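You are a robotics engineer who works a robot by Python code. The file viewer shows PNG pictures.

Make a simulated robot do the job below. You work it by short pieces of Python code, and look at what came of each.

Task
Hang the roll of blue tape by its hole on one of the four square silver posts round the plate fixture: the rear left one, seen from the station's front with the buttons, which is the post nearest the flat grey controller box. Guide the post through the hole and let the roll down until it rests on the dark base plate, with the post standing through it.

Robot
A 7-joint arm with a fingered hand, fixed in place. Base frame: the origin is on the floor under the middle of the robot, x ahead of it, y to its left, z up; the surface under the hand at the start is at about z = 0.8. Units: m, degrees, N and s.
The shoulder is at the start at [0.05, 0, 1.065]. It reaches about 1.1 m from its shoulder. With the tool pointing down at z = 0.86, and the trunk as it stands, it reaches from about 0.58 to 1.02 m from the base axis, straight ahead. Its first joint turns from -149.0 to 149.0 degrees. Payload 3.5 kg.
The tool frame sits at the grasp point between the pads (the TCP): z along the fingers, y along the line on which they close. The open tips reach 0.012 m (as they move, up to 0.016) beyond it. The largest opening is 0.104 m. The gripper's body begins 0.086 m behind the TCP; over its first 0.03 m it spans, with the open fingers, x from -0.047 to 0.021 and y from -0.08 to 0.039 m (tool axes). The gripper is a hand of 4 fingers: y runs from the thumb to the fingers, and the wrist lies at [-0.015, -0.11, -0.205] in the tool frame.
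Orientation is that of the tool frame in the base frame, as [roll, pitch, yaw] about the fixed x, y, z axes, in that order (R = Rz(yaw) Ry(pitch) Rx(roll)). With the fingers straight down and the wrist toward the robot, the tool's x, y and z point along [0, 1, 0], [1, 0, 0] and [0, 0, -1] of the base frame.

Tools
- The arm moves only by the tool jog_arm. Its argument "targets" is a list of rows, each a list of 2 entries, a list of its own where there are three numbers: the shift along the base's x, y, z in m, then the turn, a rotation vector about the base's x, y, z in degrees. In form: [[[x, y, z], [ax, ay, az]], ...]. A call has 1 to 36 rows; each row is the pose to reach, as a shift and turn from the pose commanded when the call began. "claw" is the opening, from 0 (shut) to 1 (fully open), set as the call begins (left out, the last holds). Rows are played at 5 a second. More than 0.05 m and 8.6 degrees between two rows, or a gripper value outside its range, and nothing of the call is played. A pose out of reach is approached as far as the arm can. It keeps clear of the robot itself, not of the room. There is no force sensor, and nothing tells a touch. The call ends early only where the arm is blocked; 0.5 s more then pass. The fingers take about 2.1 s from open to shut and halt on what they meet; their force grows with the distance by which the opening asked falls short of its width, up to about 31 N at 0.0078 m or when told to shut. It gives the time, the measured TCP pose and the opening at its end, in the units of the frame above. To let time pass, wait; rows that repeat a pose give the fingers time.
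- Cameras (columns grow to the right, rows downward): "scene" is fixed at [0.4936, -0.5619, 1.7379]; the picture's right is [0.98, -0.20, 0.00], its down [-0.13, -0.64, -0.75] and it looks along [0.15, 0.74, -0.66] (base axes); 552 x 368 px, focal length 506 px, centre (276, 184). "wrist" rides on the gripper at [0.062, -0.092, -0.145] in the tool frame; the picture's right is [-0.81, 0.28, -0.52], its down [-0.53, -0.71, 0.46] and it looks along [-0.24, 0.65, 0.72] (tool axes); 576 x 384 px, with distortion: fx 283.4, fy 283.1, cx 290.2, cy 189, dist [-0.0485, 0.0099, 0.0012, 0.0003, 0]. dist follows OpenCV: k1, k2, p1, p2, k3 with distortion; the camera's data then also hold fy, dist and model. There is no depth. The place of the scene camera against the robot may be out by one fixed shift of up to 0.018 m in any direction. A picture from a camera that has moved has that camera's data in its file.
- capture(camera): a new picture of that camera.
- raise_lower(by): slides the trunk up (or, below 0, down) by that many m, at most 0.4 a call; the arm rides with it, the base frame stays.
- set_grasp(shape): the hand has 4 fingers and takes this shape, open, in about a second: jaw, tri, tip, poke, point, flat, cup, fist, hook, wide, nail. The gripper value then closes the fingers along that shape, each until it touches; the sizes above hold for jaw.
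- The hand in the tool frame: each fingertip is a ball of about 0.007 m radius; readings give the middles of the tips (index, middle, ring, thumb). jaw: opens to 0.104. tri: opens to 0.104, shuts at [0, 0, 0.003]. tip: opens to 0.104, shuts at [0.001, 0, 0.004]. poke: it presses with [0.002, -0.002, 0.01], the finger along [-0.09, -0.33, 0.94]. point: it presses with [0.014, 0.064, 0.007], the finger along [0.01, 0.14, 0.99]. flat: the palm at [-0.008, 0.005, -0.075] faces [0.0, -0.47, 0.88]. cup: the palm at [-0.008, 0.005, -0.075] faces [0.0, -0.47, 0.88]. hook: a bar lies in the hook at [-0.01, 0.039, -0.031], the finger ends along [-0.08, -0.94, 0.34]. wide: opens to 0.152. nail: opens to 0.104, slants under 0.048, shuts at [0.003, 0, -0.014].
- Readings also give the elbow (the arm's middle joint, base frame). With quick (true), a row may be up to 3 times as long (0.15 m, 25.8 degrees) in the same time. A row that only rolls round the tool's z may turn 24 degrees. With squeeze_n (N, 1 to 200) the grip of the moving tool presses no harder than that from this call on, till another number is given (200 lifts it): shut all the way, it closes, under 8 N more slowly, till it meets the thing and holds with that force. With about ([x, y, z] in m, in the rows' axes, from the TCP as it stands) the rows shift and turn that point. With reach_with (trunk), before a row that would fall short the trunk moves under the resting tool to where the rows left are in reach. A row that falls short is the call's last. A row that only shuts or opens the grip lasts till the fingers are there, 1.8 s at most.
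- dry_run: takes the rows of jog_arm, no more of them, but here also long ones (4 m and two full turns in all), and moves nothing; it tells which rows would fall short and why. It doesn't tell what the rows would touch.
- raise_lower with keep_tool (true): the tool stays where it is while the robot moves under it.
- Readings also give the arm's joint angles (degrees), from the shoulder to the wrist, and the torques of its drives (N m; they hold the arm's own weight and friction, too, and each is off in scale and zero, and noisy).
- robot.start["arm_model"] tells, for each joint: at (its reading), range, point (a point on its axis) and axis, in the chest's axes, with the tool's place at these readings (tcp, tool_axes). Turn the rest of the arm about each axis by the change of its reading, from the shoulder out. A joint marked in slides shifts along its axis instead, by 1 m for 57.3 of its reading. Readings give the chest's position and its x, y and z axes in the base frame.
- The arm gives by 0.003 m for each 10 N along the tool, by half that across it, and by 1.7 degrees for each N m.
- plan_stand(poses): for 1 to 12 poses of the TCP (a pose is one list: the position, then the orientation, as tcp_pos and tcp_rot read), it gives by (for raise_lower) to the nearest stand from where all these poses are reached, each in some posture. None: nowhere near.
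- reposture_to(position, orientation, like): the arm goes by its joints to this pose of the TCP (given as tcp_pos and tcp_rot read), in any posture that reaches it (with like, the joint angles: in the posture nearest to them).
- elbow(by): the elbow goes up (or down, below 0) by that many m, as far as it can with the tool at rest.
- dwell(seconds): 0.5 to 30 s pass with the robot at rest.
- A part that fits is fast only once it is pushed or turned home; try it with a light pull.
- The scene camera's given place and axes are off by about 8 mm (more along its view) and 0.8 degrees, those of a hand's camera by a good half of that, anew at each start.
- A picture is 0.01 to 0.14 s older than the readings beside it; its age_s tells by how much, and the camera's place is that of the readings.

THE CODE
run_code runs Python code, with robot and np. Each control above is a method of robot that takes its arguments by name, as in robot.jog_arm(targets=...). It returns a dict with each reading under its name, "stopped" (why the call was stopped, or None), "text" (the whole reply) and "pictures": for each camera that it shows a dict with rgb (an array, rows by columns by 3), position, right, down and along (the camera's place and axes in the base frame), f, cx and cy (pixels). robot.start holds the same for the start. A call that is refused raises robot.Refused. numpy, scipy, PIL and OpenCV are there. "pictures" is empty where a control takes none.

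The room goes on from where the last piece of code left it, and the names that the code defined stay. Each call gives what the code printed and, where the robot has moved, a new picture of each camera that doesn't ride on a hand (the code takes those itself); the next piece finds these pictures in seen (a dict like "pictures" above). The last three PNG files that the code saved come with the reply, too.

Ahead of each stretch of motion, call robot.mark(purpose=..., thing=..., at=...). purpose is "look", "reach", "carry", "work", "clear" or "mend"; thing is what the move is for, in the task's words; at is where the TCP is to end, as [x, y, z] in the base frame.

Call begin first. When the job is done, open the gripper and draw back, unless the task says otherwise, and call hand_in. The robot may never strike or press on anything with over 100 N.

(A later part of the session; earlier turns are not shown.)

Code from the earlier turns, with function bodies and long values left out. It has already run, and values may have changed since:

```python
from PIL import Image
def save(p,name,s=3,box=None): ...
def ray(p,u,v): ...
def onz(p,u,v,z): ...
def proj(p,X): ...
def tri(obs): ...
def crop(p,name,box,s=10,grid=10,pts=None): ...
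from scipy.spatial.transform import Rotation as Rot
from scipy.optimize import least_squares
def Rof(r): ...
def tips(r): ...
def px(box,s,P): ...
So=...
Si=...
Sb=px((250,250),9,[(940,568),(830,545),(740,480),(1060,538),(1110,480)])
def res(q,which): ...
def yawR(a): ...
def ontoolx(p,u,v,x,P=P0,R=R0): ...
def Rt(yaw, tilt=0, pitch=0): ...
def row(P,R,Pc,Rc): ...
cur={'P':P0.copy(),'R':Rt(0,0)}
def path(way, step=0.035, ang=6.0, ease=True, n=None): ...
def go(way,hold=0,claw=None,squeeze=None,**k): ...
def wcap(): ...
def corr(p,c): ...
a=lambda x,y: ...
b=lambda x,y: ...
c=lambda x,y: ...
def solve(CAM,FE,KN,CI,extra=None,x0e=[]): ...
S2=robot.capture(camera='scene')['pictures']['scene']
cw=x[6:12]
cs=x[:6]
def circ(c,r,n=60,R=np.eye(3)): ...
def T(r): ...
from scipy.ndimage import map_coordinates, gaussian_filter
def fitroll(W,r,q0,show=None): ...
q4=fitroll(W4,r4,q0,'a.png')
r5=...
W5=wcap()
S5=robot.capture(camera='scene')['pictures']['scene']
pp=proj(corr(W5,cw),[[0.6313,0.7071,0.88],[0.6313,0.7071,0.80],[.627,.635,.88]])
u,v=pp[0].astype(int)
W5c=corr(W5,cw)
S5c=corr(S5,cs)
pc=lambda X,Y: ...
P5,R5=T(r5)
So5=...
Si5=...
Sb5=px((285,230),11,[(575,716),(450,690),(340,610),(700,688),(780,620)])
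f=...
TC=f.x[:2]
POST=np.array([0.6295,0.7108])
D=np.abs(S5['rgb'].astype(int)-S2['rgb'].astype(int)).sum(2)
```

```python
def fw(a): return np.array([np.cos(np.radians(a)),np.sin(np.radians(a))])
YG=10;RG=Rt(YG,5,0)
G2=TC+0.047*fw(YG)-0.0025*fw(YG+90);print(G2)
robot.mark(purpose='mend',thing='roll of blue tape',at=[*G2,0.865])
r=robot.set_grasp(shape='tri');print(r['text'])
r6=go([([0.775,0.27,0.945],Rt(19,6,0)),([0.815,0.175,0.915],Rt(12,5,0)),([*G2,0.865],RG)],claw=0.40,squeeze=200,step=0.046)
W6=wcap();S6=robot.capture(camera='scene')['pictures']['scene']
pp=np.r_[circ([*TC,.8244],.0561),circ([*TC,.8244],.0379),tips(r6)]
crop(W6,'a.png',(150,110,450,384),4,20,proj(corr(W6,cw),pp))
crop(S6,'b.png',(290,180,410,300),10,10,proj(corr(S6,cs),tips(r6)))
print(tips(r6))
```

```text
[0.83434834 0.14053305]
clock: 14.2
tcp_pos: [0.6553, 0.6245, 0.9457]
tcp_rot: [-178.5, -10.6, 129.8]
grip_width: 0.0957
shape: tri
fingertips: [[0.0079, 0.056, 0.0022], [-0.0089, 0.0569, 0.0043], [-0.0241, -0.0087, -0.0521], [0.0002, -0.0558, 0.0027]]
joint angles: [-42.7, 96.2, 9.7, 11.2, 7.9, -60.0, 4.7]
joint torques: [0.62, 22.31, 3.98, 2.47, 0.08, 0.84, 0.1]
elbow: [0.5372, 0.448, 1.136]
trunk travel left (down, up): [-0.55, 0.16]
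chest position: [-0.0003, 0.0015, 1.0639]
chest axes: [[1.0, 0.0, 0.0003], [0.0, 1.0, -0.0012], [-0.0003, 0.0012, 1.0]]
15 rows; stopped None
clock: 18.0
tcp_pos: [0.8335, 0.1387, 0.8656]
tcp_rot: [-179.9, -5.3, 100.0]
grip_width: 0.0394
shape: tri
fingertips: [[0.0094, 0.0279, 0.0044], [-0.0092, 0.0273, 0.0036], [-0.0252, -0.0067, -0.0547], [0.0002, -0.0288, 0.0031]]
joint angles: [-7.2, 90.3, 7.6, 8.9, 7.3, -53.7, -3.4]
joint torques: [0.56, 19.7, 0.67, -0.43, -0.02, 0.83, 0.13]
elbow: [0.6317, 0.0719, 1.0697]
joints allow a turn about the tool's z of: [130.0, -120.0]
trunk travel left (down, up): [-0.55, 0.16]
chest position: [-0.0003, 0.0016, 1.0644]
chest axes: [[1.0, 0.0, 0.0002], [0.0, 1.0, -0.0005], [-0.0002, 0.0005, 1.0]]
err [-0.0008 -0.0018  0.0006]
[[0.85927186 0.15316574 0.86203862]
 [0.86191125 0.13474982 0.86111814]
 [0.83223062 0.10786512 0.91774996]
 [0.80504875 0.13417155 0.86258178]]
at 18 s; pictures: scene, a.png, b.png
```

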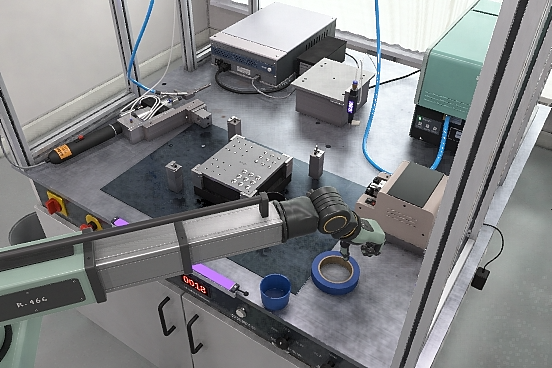

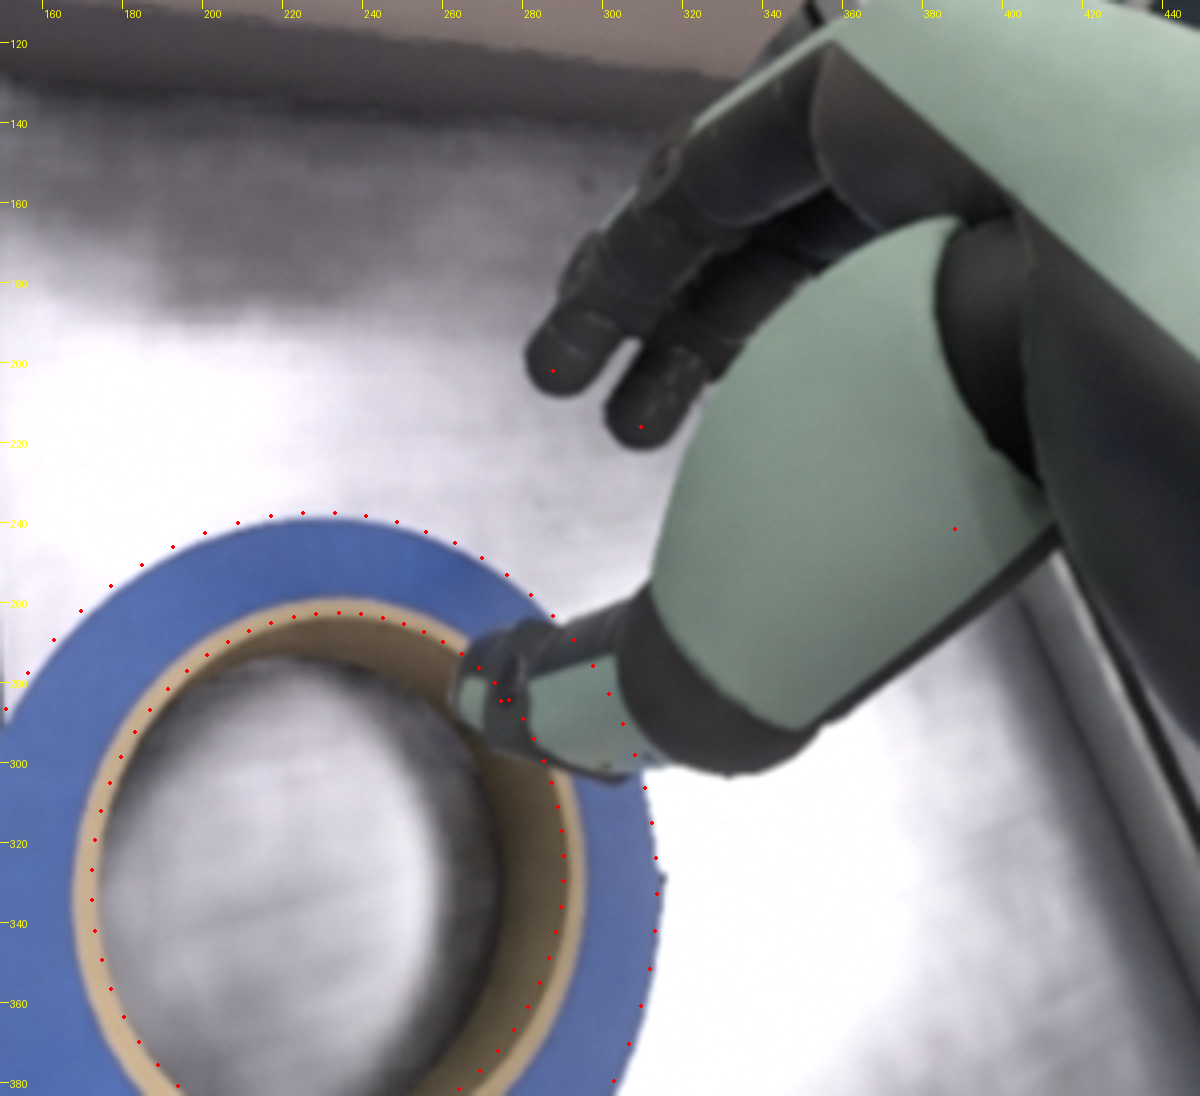

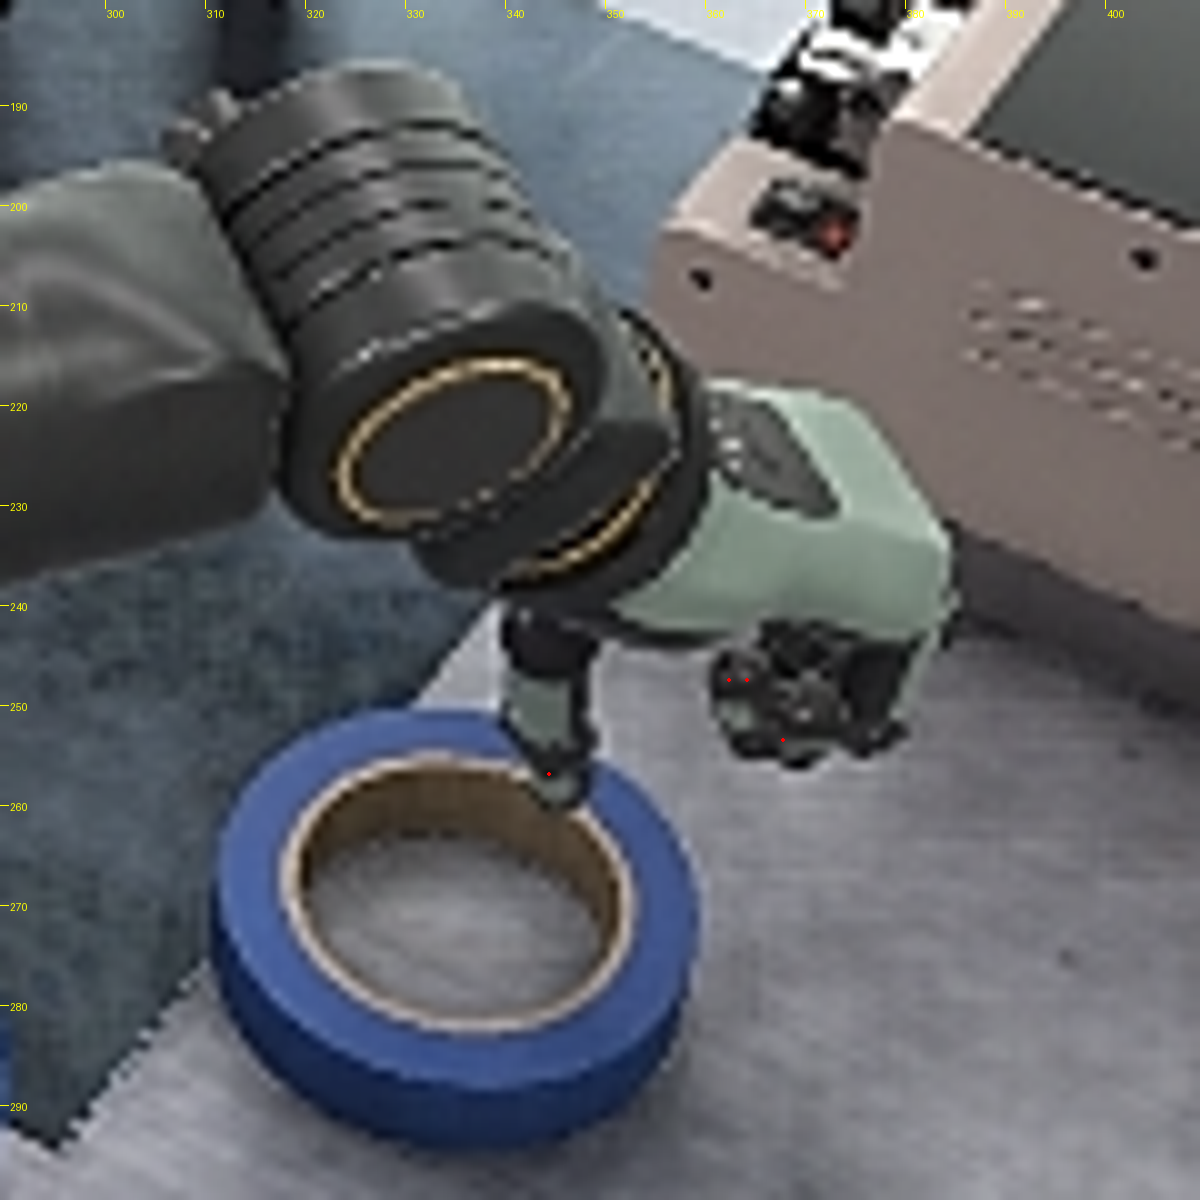

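```python
G2=np.array([0.8347,0.1435]);ZG=0.8148
robot.mark(purpose='mend',thing='roll of blue tape',at=[*G2,ZG])
r7=go([([*G2,0.845],RG),([*G2,ZG],RG)],step=0.018)
W7=wcap()
r8=go([([*G2,ZG],RG)],claw=0.0,squeeze=22,n=1,hold=2)
W8=wcap();S8=robot.capture(camera='scene')['pictures']['scene']
pp=np.r_[circ([*TC,.8244],.0561),circ([*TC,.8244],.0379)]
crop(W7,'c.png',(150,110,450,384),3,20,proj(corr(W7,cw),np.r_[pp,tips(r7)]))
crop(W8,'a.png',(150,110,450,384),4,20,proj(corr(W8,cw),np.r_[pp,tips(r8)]))
crop(S8,'b.png',(290,190,410,310),9,10,proj(corr(S8,cs),tips(r8)))
print(tips(r8))
```

```text
4 rows; stopped None
clock: 19.3
tcp_pos: [0.835, 0.1424, 0.8154]
tcp_rot: [-179.9, -5.3, 100.0]
grip_width: 0.0394
shape: tri
fingertips: [[0.0094, 0.0279, 0.0044], [-0.0092, 0.0273, 0.0036], [-0.0252, -0.0067, -0.0547], [0.0002, -0.0288, 0.0031]]
joint angles: [-7.6, 86.1, 7.6, 8.9, 7.4, -49.5, -3.7]
joint torques: [0.48, 19.55, -2.54, -2.14, 0.03, 0.88, 0.1]
elbow: [0.6352, 0.0785, 1.025]
joints allow a turn about the tool's z of: [130.0, -120.0]
trunk travel left (down, up): [-0.55, 0.16]
chest position: [-0.0002, 0.0016, 1.0644]
chest axes: [[1.0, 0.0, 0.0001], [0.0, 1.0, -0.0006], [-0.0001, 0.0006, 1.0]]
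err [ 0.0003 -0.0011  0.0006]
3 rows; stopped None
clock: 21.3
tcp_pos: [0.835, 0.1424, 0.8152]
tcp_rot: [-179.9, -5.3, 100.0]
grip_width: 0.0089
shape: tri
fingertips: [[0.009, 0.0111, 0.0038], [-0.0093, 0.0117, 0.0037], [-0.0251, -0.0066, -0.0621], [-0.0006, -0.0124, 0.0033]]
joint angles: [-7.5, 86.1, 7.6, 8.9, 7.5, -49.4, -3.7]
joint torques: [0.47, 20.41, -2.5, -2.02, -0.03, 0.84, 0.15]
elbow: [0.6352, 0.0785, 1.025]
joints allow a turn about the tool's z of: [130.0, -120.0]
trunk travel left (down, up): [-0.55, 0.16]
chest position: [-0.0002, 0.0016, 1.0644]
chest axes: [[1.0, 0.0, 0.0001], [0.0, 1.0, -0.0006], [-0.0001, 0.0006, 1.0]]
err [ 0.0003 -0.0011  0.0004]
[[0.8443074  0.15349915 0.8122283 ]
 [0.84806422 0.13564944 0.81063644]
 [0.83394322 0.11100964 0.87472738]
 [0.82283389 0.13995563 0.81188024]]
at 21 s; pictures: scene, c.png, a.png, b.png
```

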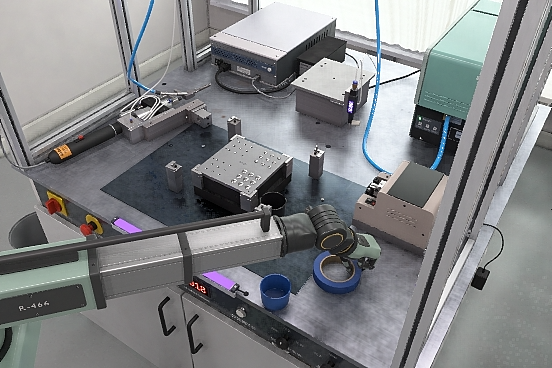

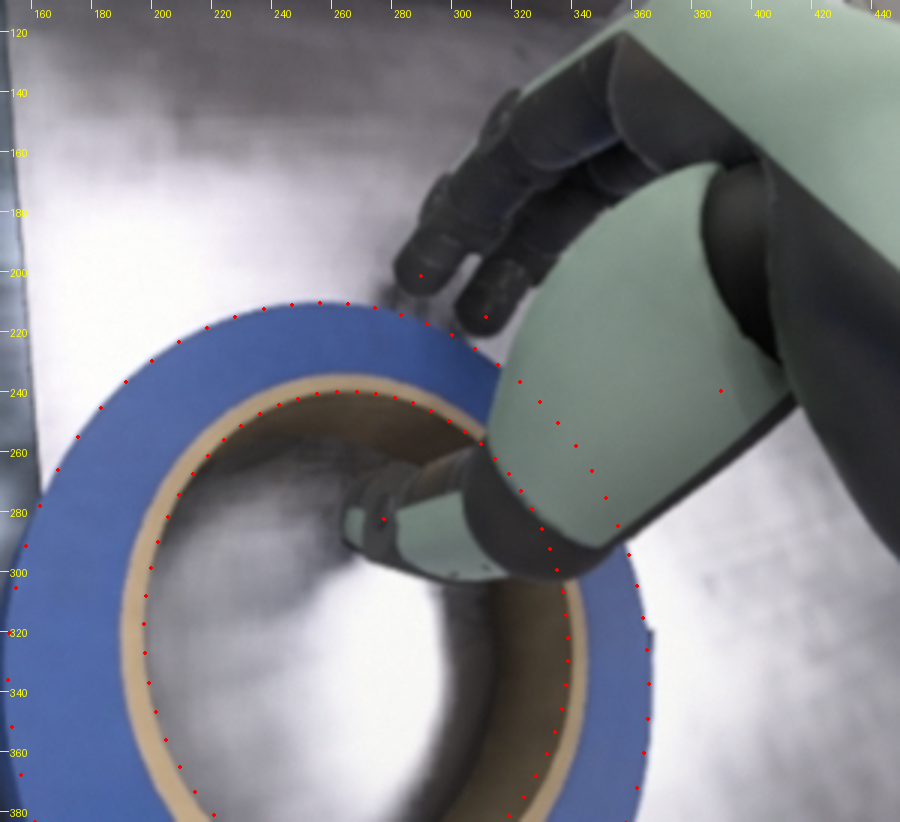

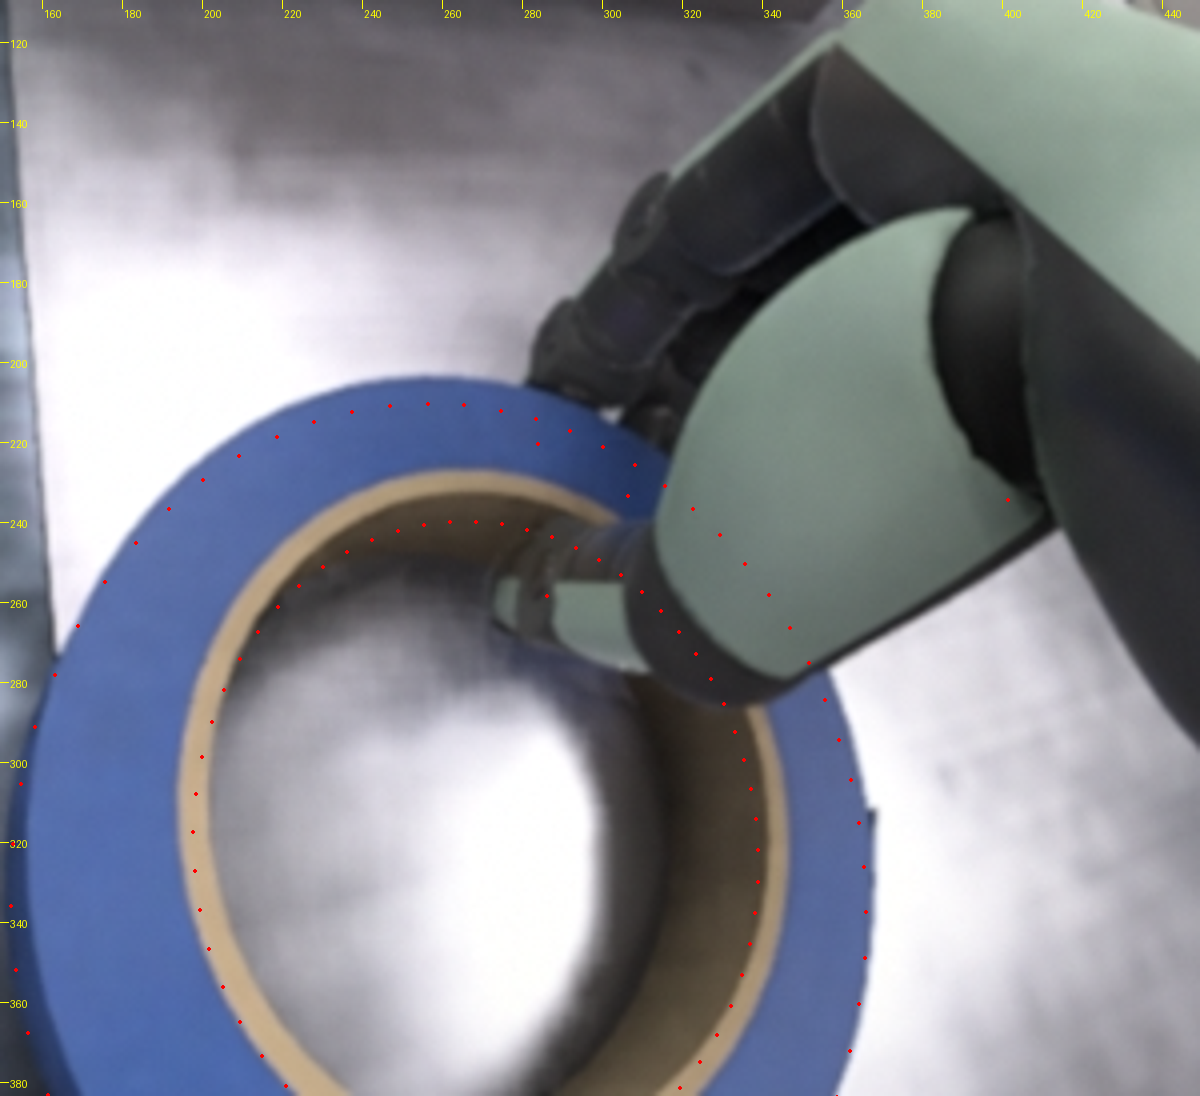

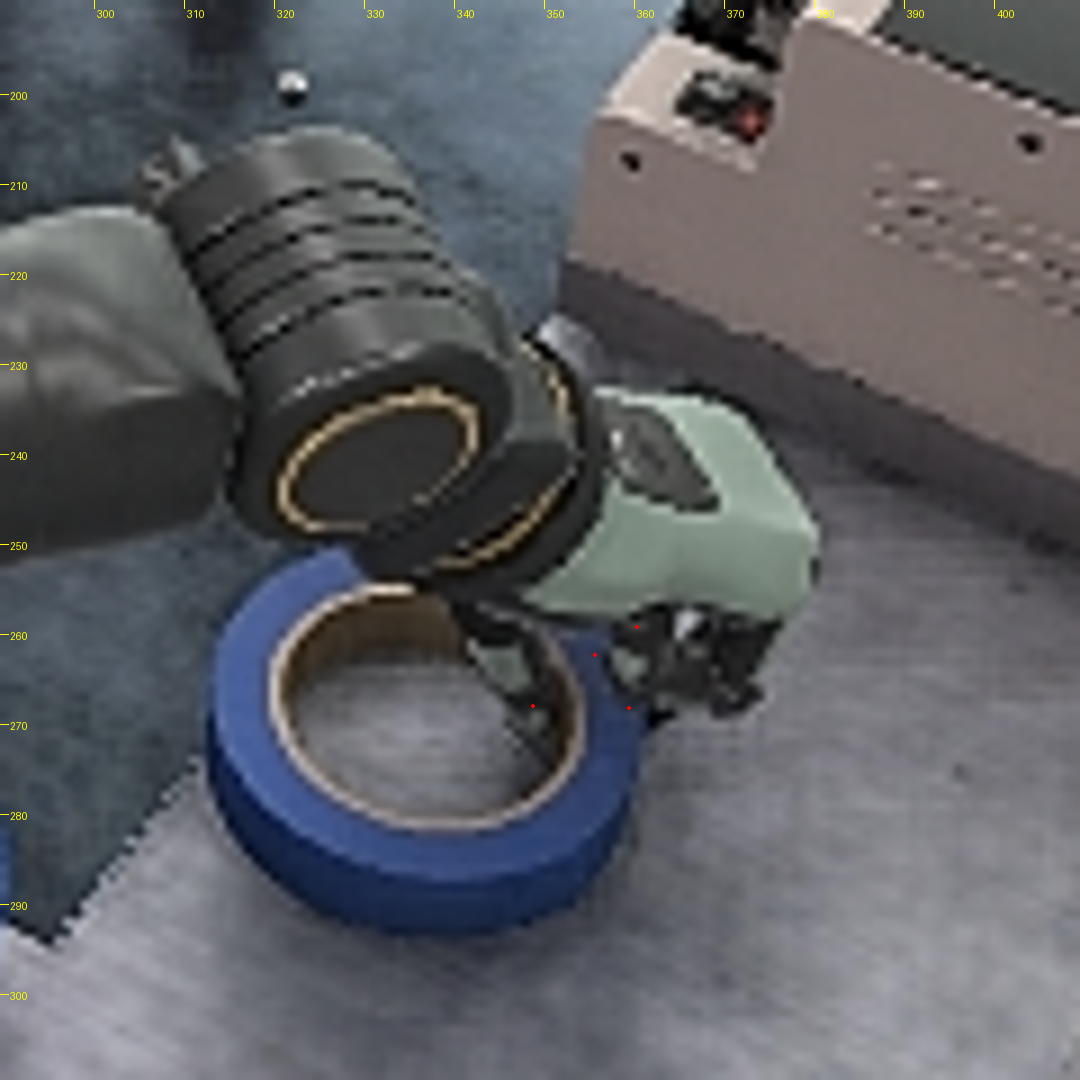

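```python
def fitroll(W,r,q0,E,show=None,box=(130,150,430,384),rng=(9,6,3,3,3)):
    P,R=T(r);Wc=corr(W,cw);img=gaussian_filter(W['rgb'].astype(float),(0.6,0.6,0))
    def pts(q,rad,dz,t):
        Rr=Rot.from_rotvec([q[3],q[4],0]).as_matrix()
        return (q[:3]+np.c_[rad*np.cos(t),rad*np.sin(t),0*t+dz]@Rr.T)@R.T+P
    q=np.array(q0,float)
    for rg in rng:
        obs=[]
        for rad,dz,an in E:
            t=np.radians(an);p=proj(Wc,pts(q,rad,dz,t));p2=proj(Wc,pts(q,rad,dz,t+.01));d=p2-p;n=np.c_[d[:,1],-d[:,0]];n/=np.linalg.norm(n,axis=1)[:,None]
            ok=(p[:,1]<378);t,p,n=t[ok],p[ok],n[ok]
            if not len(t): continue
            s=np.arange(-rg,rg+.01,.25);oo=[]
            for pi,ni in zip(p,n):
                L=pi+s[:,None]*ni;v=np.stack([map_coordinates(img[...,c],[L[:,1],L[:,0]],order=1,mode='nearest') for c in range(3)],1)
                g=np.abs(np.gradient(v[:,2]-v[:,0]))
                g=gaussian_filter(g,1.5);oo.append(L[np.argmax(g)])
            obs.append((rad,dz,t,np.array(oo),n))
        F=lambda q:np.concatenate([((proj(Wc,pts(q,rad,dz,t))-o)*n).sum(1) for rad,dz,t,o,n in obs])
        f=least_squares(F,q,loss='soft_l1',f_scale=.5,x_scale=[.001]*3+[.02]*2);q=f.x
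    if show: crop(W,show,box,4,20,np.concatenate([proj(Wc,pts(q,rad,dz,t)) for rad,dz,t,o,n in obs]))
    n=R@Rot.from_rotvec([q[3],q[4],0]).apply([0,0,1])
    print('top centre tool',q[:3].round(4),'rot',np.degrees(q[3:]).round(1),'rms',np.std(f.fun).round(2),'| base',(R@q[:3]+P).round(4),'axis',n.round(3))
    return q
E2=[(0.0561,0,np.arange(10,76,4)),(0.0561,0,np.arange(150,200,4)),(0.0409,0,np.arange(-40,85,4)),(0.0409,0,np.arange(160,215,4))]
P7,R7=T(r7);c7=R7.T@(np.r_[TC,.8244]-P7);n7=R7.T@[0,0,-1]
q7=fitroll(W7,r7,np.r_[c7,-n7[1],n7[0]],E2)
q8=fitroll(W8,r8,q7+[0,.003,0,0,0],E2,'a.png')
w=robot.capture(camera='wrist');q8b=fitroll(w['pictures']['wrist'],r8,q8,E2)
crop(w['pictures']['wrist'],'b.png',(255,170,345,300),9,10,proj(corr(W8,cw),tips(r8)))
```

```text
top centre tool [ 0.0023 -0.0492 -0.0117] rot [ 1.  -4.7] rms 0.5 | base [0.7863 0.1351 0.8273] axis [-0.021  0.006 -1.   ]
top centre tool [ 0.0028 -0.0448 -0.0123] rot [ 1.  -4.6] rms 0.44 | base [0.7906 0.1363 0.8278] axis [-0.022  0.008 -1.   ]
top centre tool [ 0.0028 -0.0448 -0.0124] rot [ 1.  -4.6] rms 0.42 | base [0.7906 0.1363 0.8278] axis [-0.022  0.009 -1.   ]
at 21 s; pictures: a.png, b.png
```

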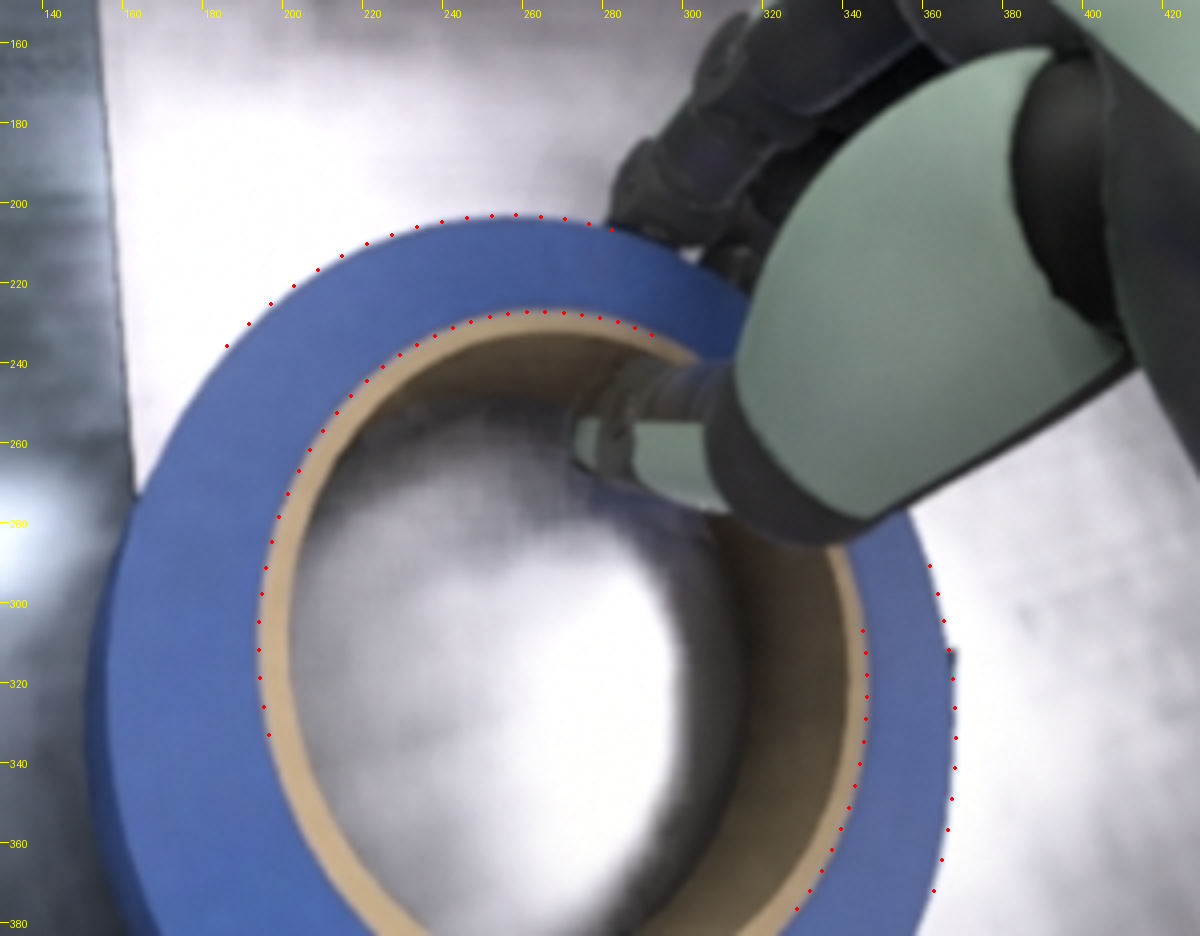

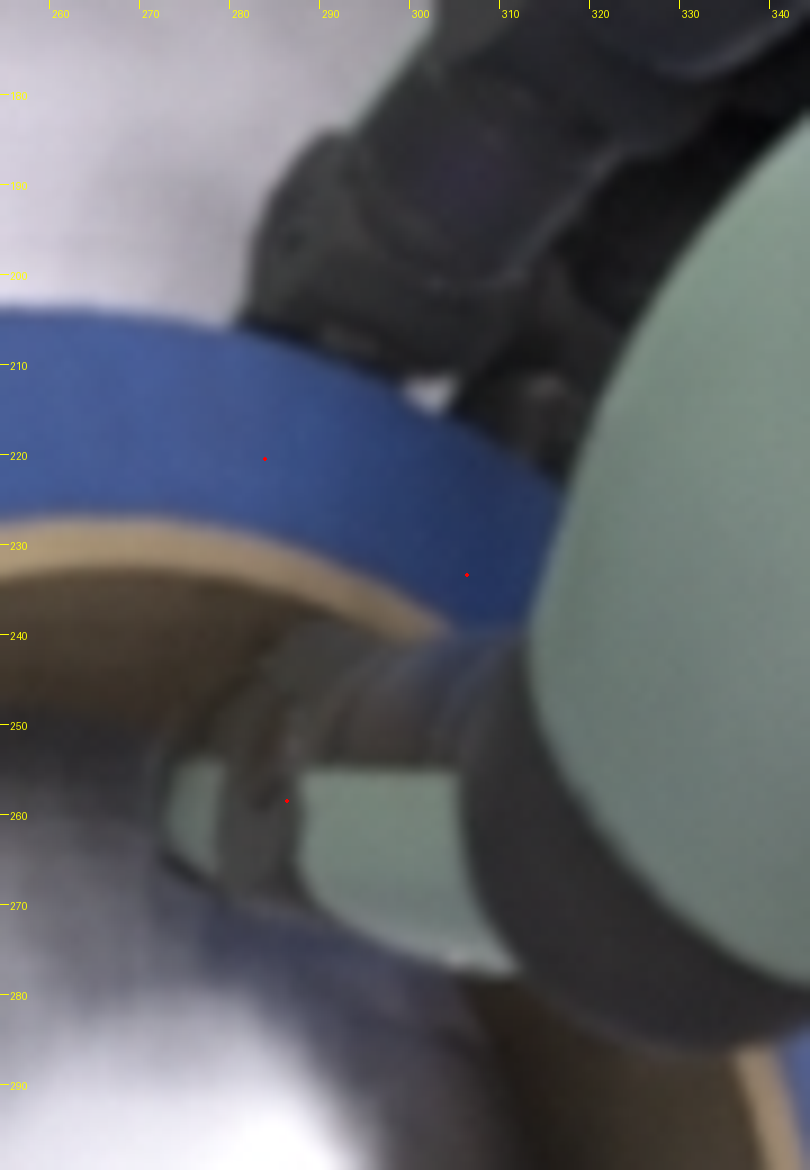

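```python
robot.mark(purpose='carry',thing='roll of blue tape',at=[*G2,0.845])
r9=go([([*G2,0.845],RG)],step=0.010)
W9=wcap();S9=robot.capture(camera='scene')['pictures']['scene']
q9=fitroll(W9,r9,q8,E2,'a.png',rng=(14,9,6,3,3))
crop(S9,'b.png',(290,190,410,310),9,10,proj(corr(S9,cs),tips(r9)))
```

```text
4 rows; stopped None
clock: 22.5
tcp_pos: [0.8351, 0.144, 0.8449]
tcp_rot: [-180.0, -5.1, 100.0]
grip_width: 0.0086
shape: tri
fingertips: [[0.0108, 0.0108, 0.0036], [-0.0093, 0.0134, 0.0033], [-0.0244, -0.0035, -0.0661], [-0.0006, -0.0124, 0.0033]]
joint angles: [-7.6, 88.6, 7.6, 8.9, 7.1, -51.9, -3.2]
joint torques: [0.45, 20.94, -0.42, -0.7, 0.07, 0.76, 0.12]
elbow: [0.6365, 0.0794, 1.0521]
joints allow a turn about the tool's z of: [130.0, -120.0]
trunk travel left (down, up): [-0.55, 0.16]
chest position: [-0.0002, 0.0016, 1.0643]
chest axes: [[1.0, 0.0, 0.0001], [0.0, 1.0, -0.0006], [-0.0001, 0.0006, 1.0]]
err [ 0.0004  0.0005 -0.0001]
top centre tool [ 0.0007 -0.0446 -0.0115] rot [-0.4 -4.7] rms 0.44 | base [0.7913 0.136  0.8564] axis [ 0.006  0.008 -1.   ]
at 23 s; pictures: scene, a.png, b.png
```

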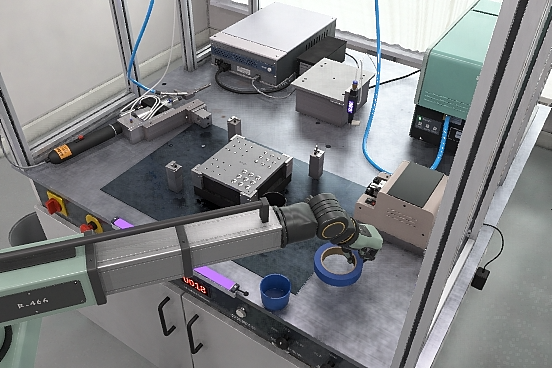

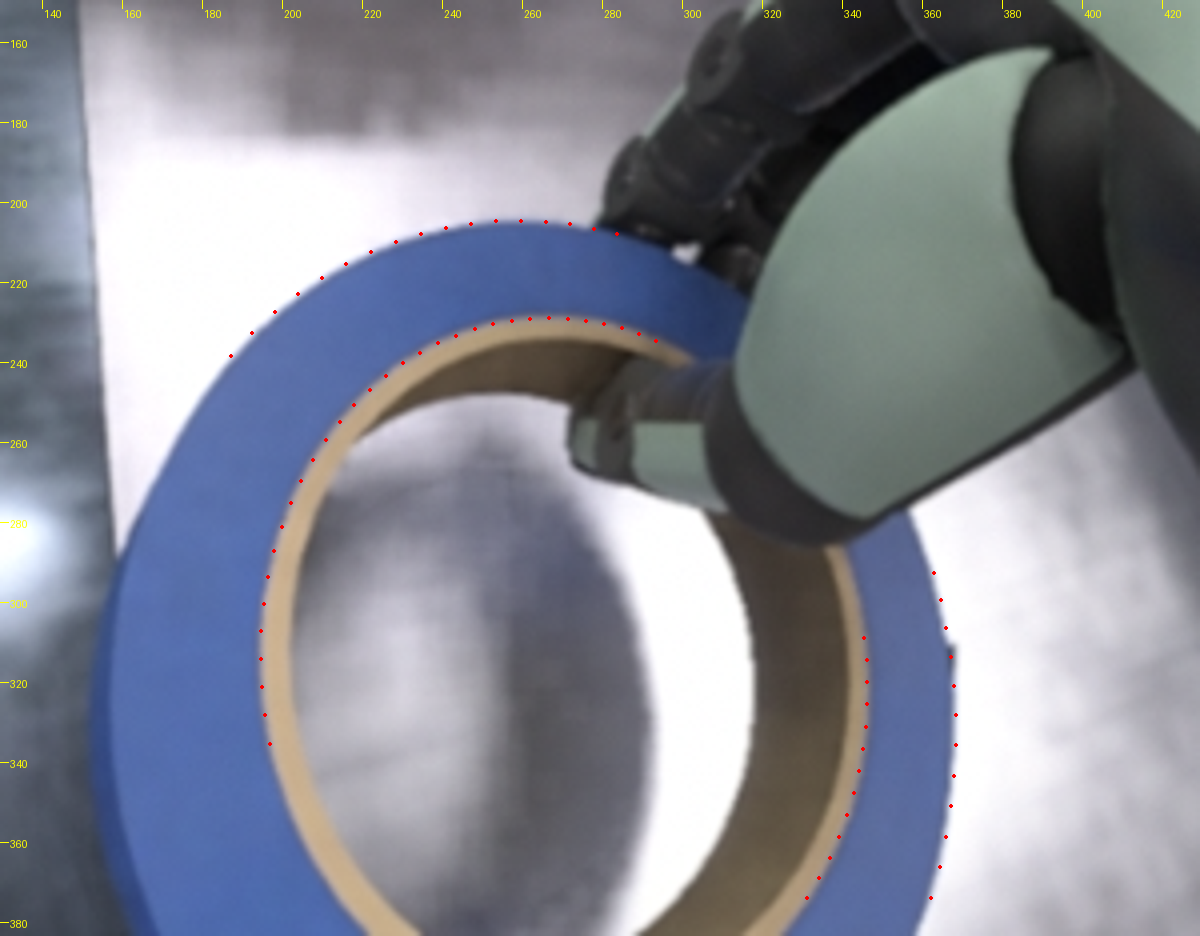

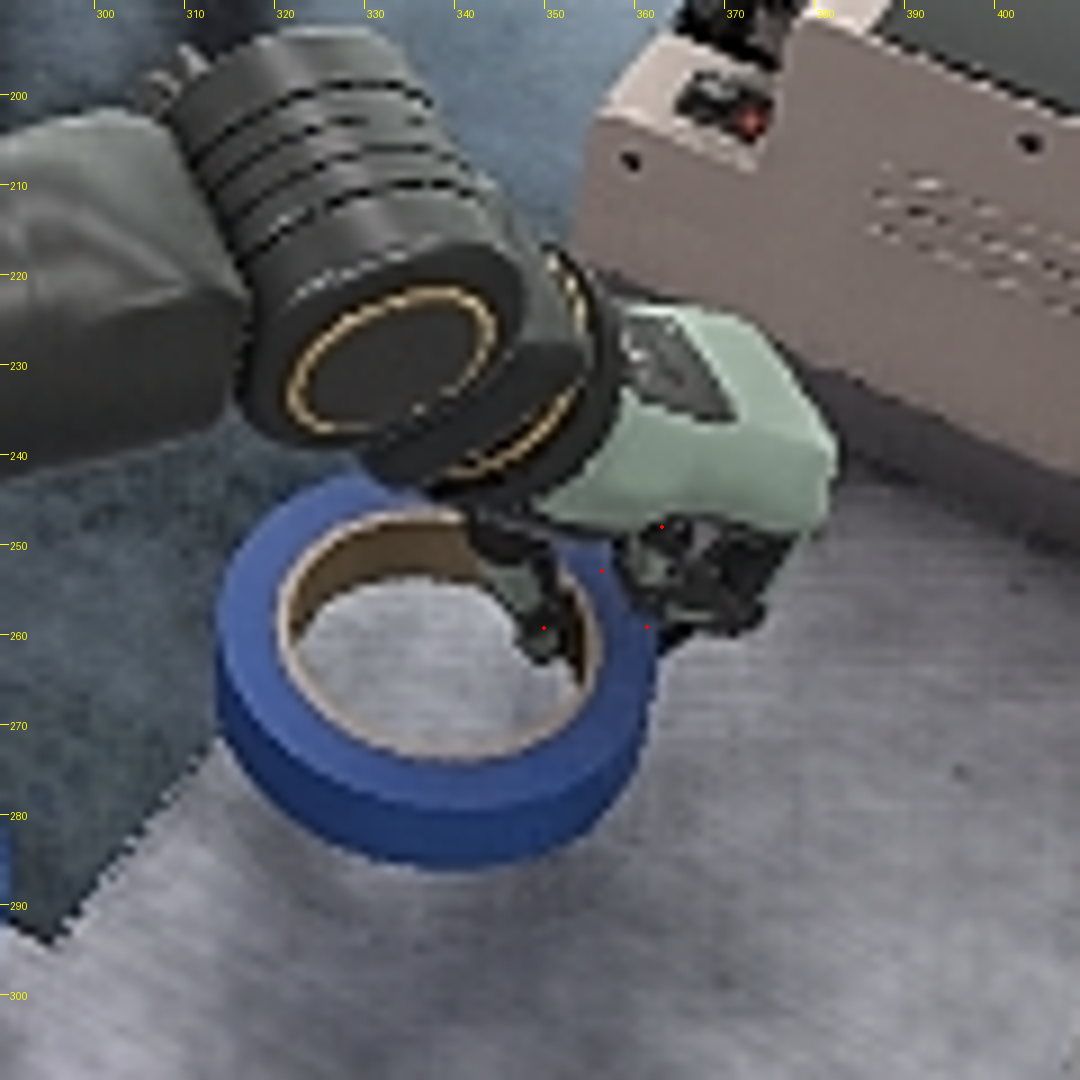

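```python
r10=robot.dwell(seconds=2.0);print(r10['text'])
W10=wcap();q10=fitroll(W10,r10,q9,E2,'a.png',rng=(6,3,3))
```

```text
clock: 24.5
tcp_pos: [0.8352, 0.144, 0.8449]
tcp_rot: [-179.9, -5.1, 100.0]
grip_width: 0.0086
shape: tri
fingertips: [[0.0108, 0.0108, 0.0036], [-0.0093, 0.0134, 0.0033], [-0.0244, -0.0035, -0.0661], [-0.0006, -0.0124, 0.0033]]
joint angles: [-7.6, 88.6, 7.6, 8.9, 7.1, -51.9, -3.2]
joint torques: [0.5, 20.62, -1.03, -1.07, 0.06, 0.86, 0.13]
elbow: [0.6365, 0.0794, 1.0521]
trunk travel left (down, up): [-0.55, 0.16]
chest position: [-0.0002, 0.0016, 1.0644]
chest axes: [[1.0, 0.0, 0.0001], [0.0, 1.0, -0.0006], [-0.0001, 0.0006, 1.0]]
top centre tool [ 0.0008 -0.0446 -0.0114] rot [-0.6 -4.6] rms 0.48 | base [0.7914 0.136  0.8564] axis [ 0.007  0.009 -1.   ]
at 25 s; pictures: scene, a.png
```

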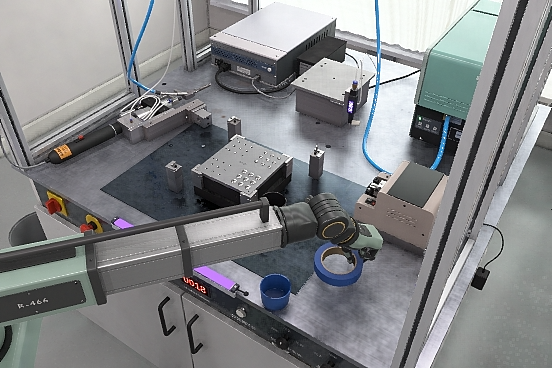

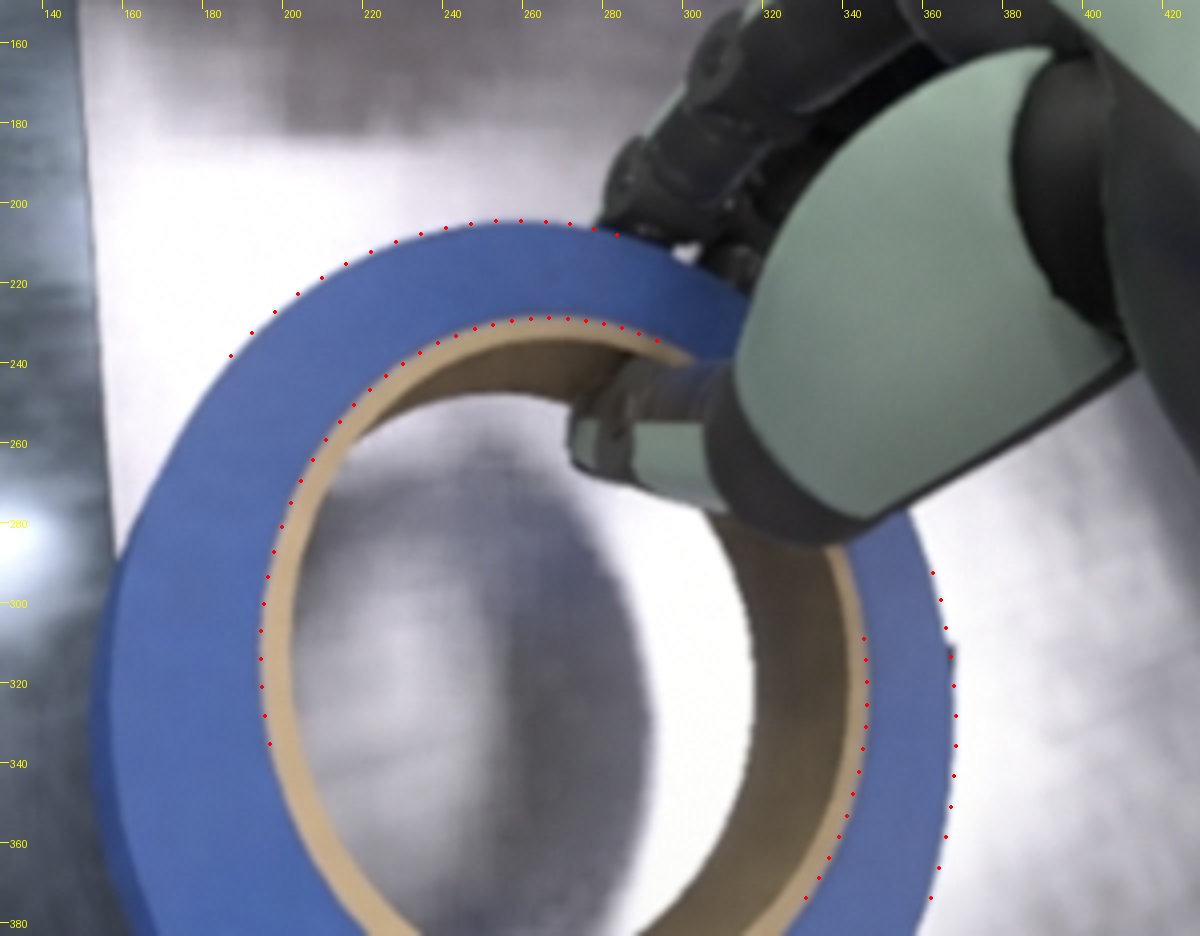

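```python
for nm,S_,W_,r_,a_,b_ in(('open39',S6,W6,r6,(344.2,244.3),(328,281)),('held',S9,W9,r9,(346.5,249.3),(329,264))):
    X,e=tri([(corr(S_,cs),*a_),(corr(W_,cw),*b_)]);P_,R_=T(r_);print(nm,'thumb knuckle',(R_.T@(X-P_)).round(4),e)
YP=44.6;RP=Rt(YP,5,0)
A=np.r_[POST+0.052*fw(YP),0.927]
robot.mark(purpose='carry',thing='roll of blue tape',at=A.tolist())
r11=go([([0.832,0.15,0.885],RG),([0.818,0.19,0.925],Rt(13,5)),([0.795,0.28,0.948],Rt(19,5)),([0.69,0.66,0.945],Rt(41,5)),(A,RP)],step=0.034)
W11=wcap();S11=robot.capture(camera='scene')['pictures']['scene']
q11=fitroll(W11,r11,q10,E2,rng=(6,3,3))
def postpts(c,z,h=0.0155): return np.array([[*(c+h*(i*fw(YP)+j*fw(YP+90))),z] for i,j in((1,1),(1,-1),(-1,-1),(-1,1))])
pp=proj(corr(W11,cw),np.r_[postpts(POST,.882),postpts(POST,.801)]);print(pp)
crop(W11,'a.png',(130,170,400,384),4,20,pp)
crop(S11,'b.png',(190,50,300,150),10,10)
```

```text
open39 thumb knuckle [ 0.0003 -0.0378 -0.048 ] [0.0003362520557674582, 0.0003362520557674822]
held thumb knuckle [-0.0014 -0.0293 -0.0441] [2.245417443187769e-05, 2.245417443184581e-05]
26 rows; stopped None
clock: 30.8
tcp_pos: [0.6679, 0.7456, 0.9257]
tcp_rot: [180.0, -5.0, 134.8]
grip_width: 0.0086
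shape: tri
fingertips: [[0.0097, 0.0109, 0.0037], [-0.0083, 0.0125, 0.0038], [-0.0244, -0.0035, -0.0661], [0.001, -0.0137, 0.0035]]
joint angles: [-48.9, 94.4, 12.6, 13.6, 1.8, -57.2, 5.4]
joint torques: [0.84, 26.56, 2.98, 1.71, 0.05, 0.83, 0.1]
elbow: [0.5455, 0.5693, 1.1222]
joints allow a turn about the tool's z of: [30.0, -20.0]
trunk travel left (down, up): [-0.55, 0.16]
chest position: [-0.0006, 0.0018, 1.064]
chest axes: [[1.0, 0.0, 0.0002], [0.0, 1.0, -0.0015], [-0.0002, 0.0015, 1.0]]
err [ 0.0014 -0.0017 -0.0013]
top centre tool [ 0.0021 -0.0468 -0.012 ] rot [-1.  -4.2] rms 0.44 | base [0.634  0.7134 0.9379] axis [ 0.003  0.022 -1.   ]
[[223.44093058 295.14680741]
 [264.27473044 314.16019556]
 [247.95363133 363.8069176 ]
 [202.00771937 344.52211331]
 [198.03457356 314.12052958]
 [229.50631741 328.15902679]
 [214.77326646 365.80974415]
 [180.40349669 351.62554816]]
at 31 s; pictures: scene, a.png, b.png
```

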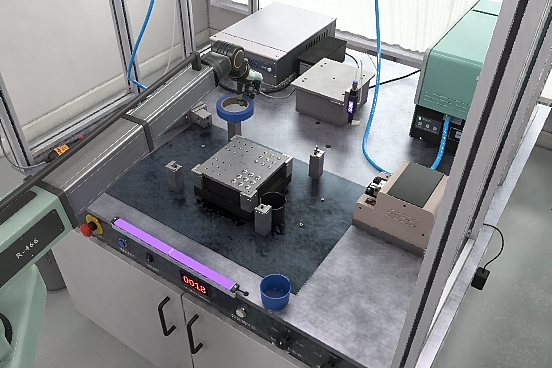

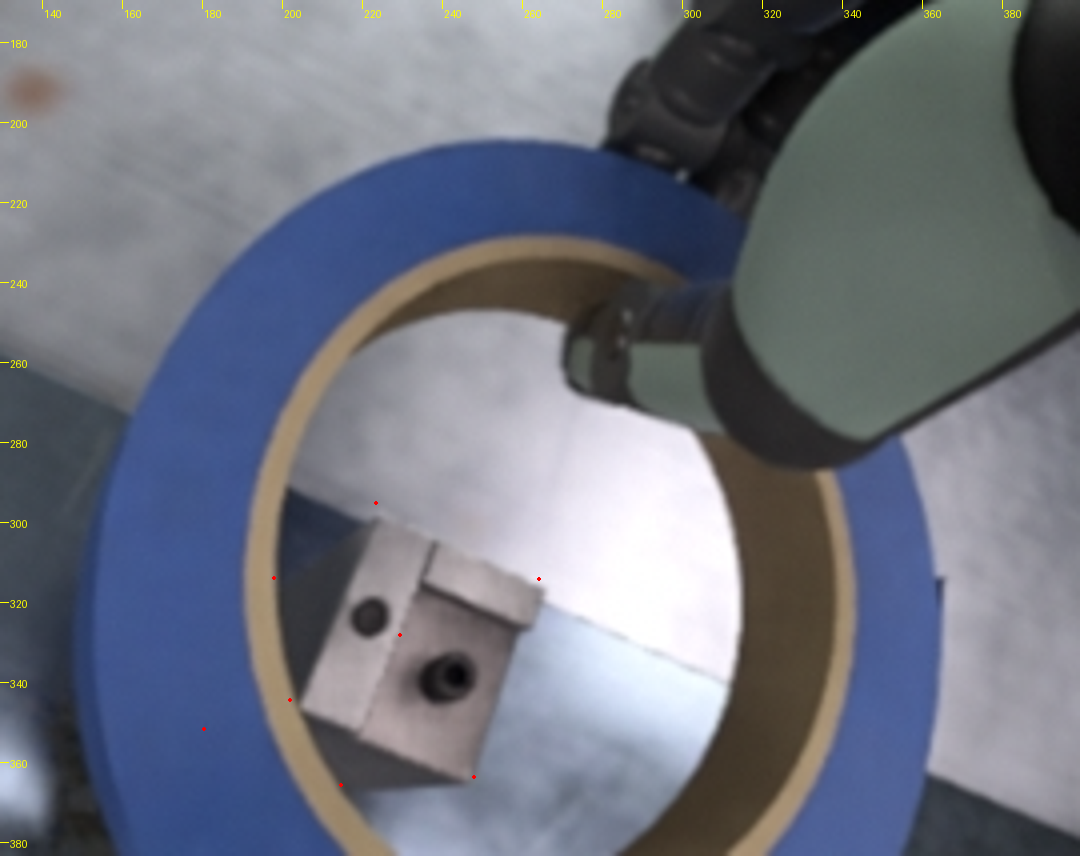

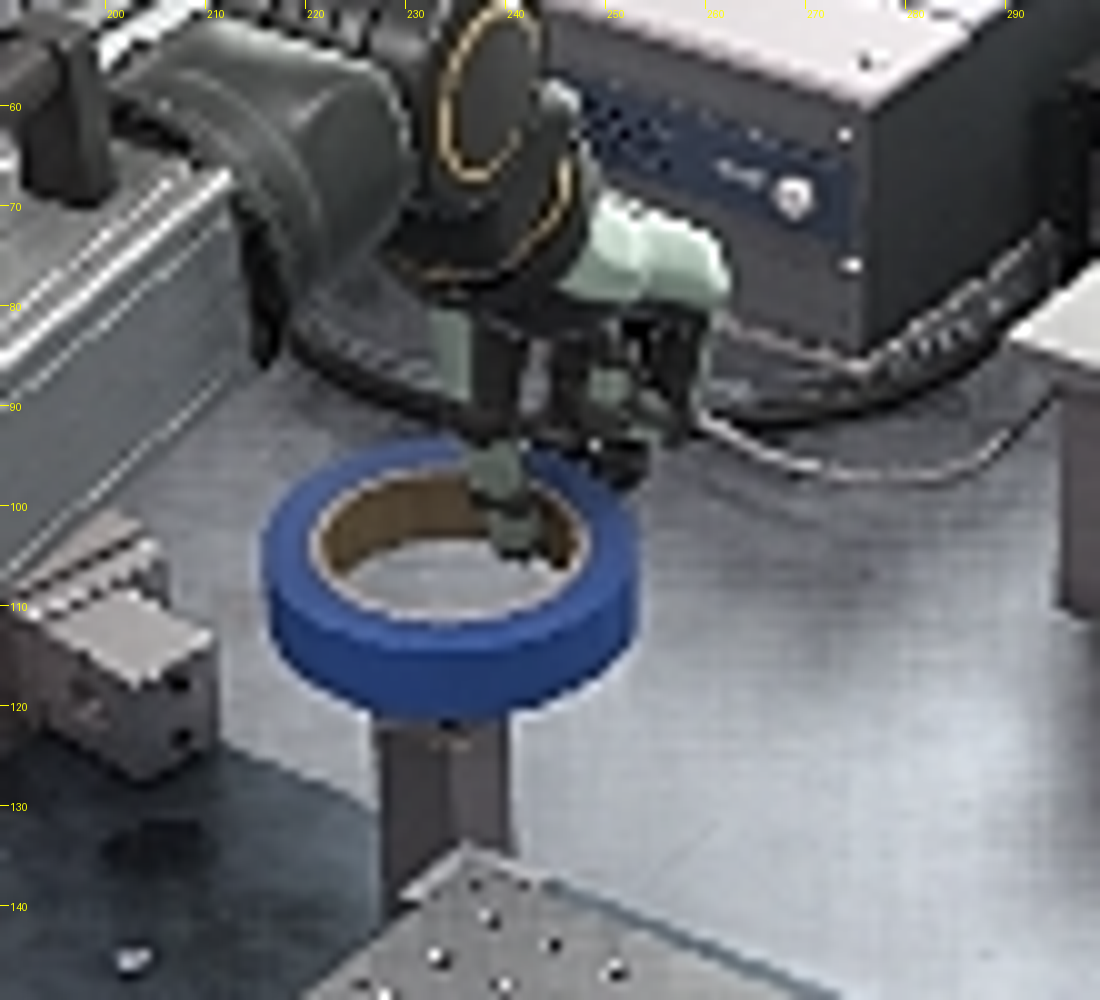

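```python
W11c=corr(W11,cw);p11=lambda X,Y:px((130,170),4,[(X,Y)])[0]
pr={'RL':((301,120),(377,517)),'RR':((572,228),(547,590)),'FL':((166,343),(302,707)),'FR':((461,480),(472,785)),'hole':((280,241),(370,617)),'screw':((415,311),(456,675))}
Q={}
for k,(a_,b_) in pr.items():
    X,e=tri([(W5c,*pc(*a_)),(W11c,*p11(*b_))]);Q[k]=X;print(k,X.round(4),np.round(e,4))
PC=(Q['RR']+Q['FL'])/2;print('centre',PC, np.linalg.norm(Q['RL']-Q['RR']),np.linalg.norm(Q['RL']-Q['FL']),np.degrees(np.arctan2(*(Q['RL']-Q['FL'])[1::-1])))
P11,R11=T(r11);B=np.c_[fw(YP),fw(YP+90)]
for z in(.880,.883):
    c_=(onz(W11c,*p11(547,590),z)+onz(W11c,*p11(302,707),z))/2;print(z,c_,'rel TCP fwd,left',(c_[:2]-P11[:2])@B)
rc=R11@q11[:3]+P11;print('roll rel TCP',(rc[:2]-P11[:2])@B)
rd=Rot.from_rotvec([q11[3],q11[4],0]).as_matrix()
rr=lambda rad,dz:(q11[:3]+circ([0,0,dz],rad)@rd.T)@R11.T+P11
crop(W11,'a.png',(130,170,400,384),4,20,proj(W11c,np.r_[rr(.0379,0),rr(.0379,.024),rr(.0561,0)]))
crop(S11,'b.png',(200,80,270,140),14,10,proj(corr(S11,cs),np.r_[rr(.0379,0),rr(.0561,0),postpts(PC[:2],.84)]))
```

```text
RL [0.6274 0.7301 0.8879] [0.0003 0.0003]
RR [0.6493 0.7087 0.8879] [0.0001 0.0001]
FL [0.6071 0.7095 0.887 ] [0.0007 0.0007]
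FR [0.6289 0.6879 0.8808] [0.0002 0.0002]
hole [0.6207 0.7168 0.8877] [0.0002 0.0002]
screw [0.6296 0.7037 0.8893] [0.0002 0.0002]
centre [0.62817668 0.70909877 0.88744639] 0.030587951184010958 0.02897351597271362 45.34788110921527
0.88 [0.63109401 0.70880273 0.88      ] rel TCP fwd,left [-0.05204414 -0.00035718]
0.883 [0.63009036 0.70892533 0.883     ] rel TCP fwd,left [-0.05267268  0.00043484]
roll rel TCP [-0.04677703  0.00089443]
at 31 s; pictures: a.png, b.png
```

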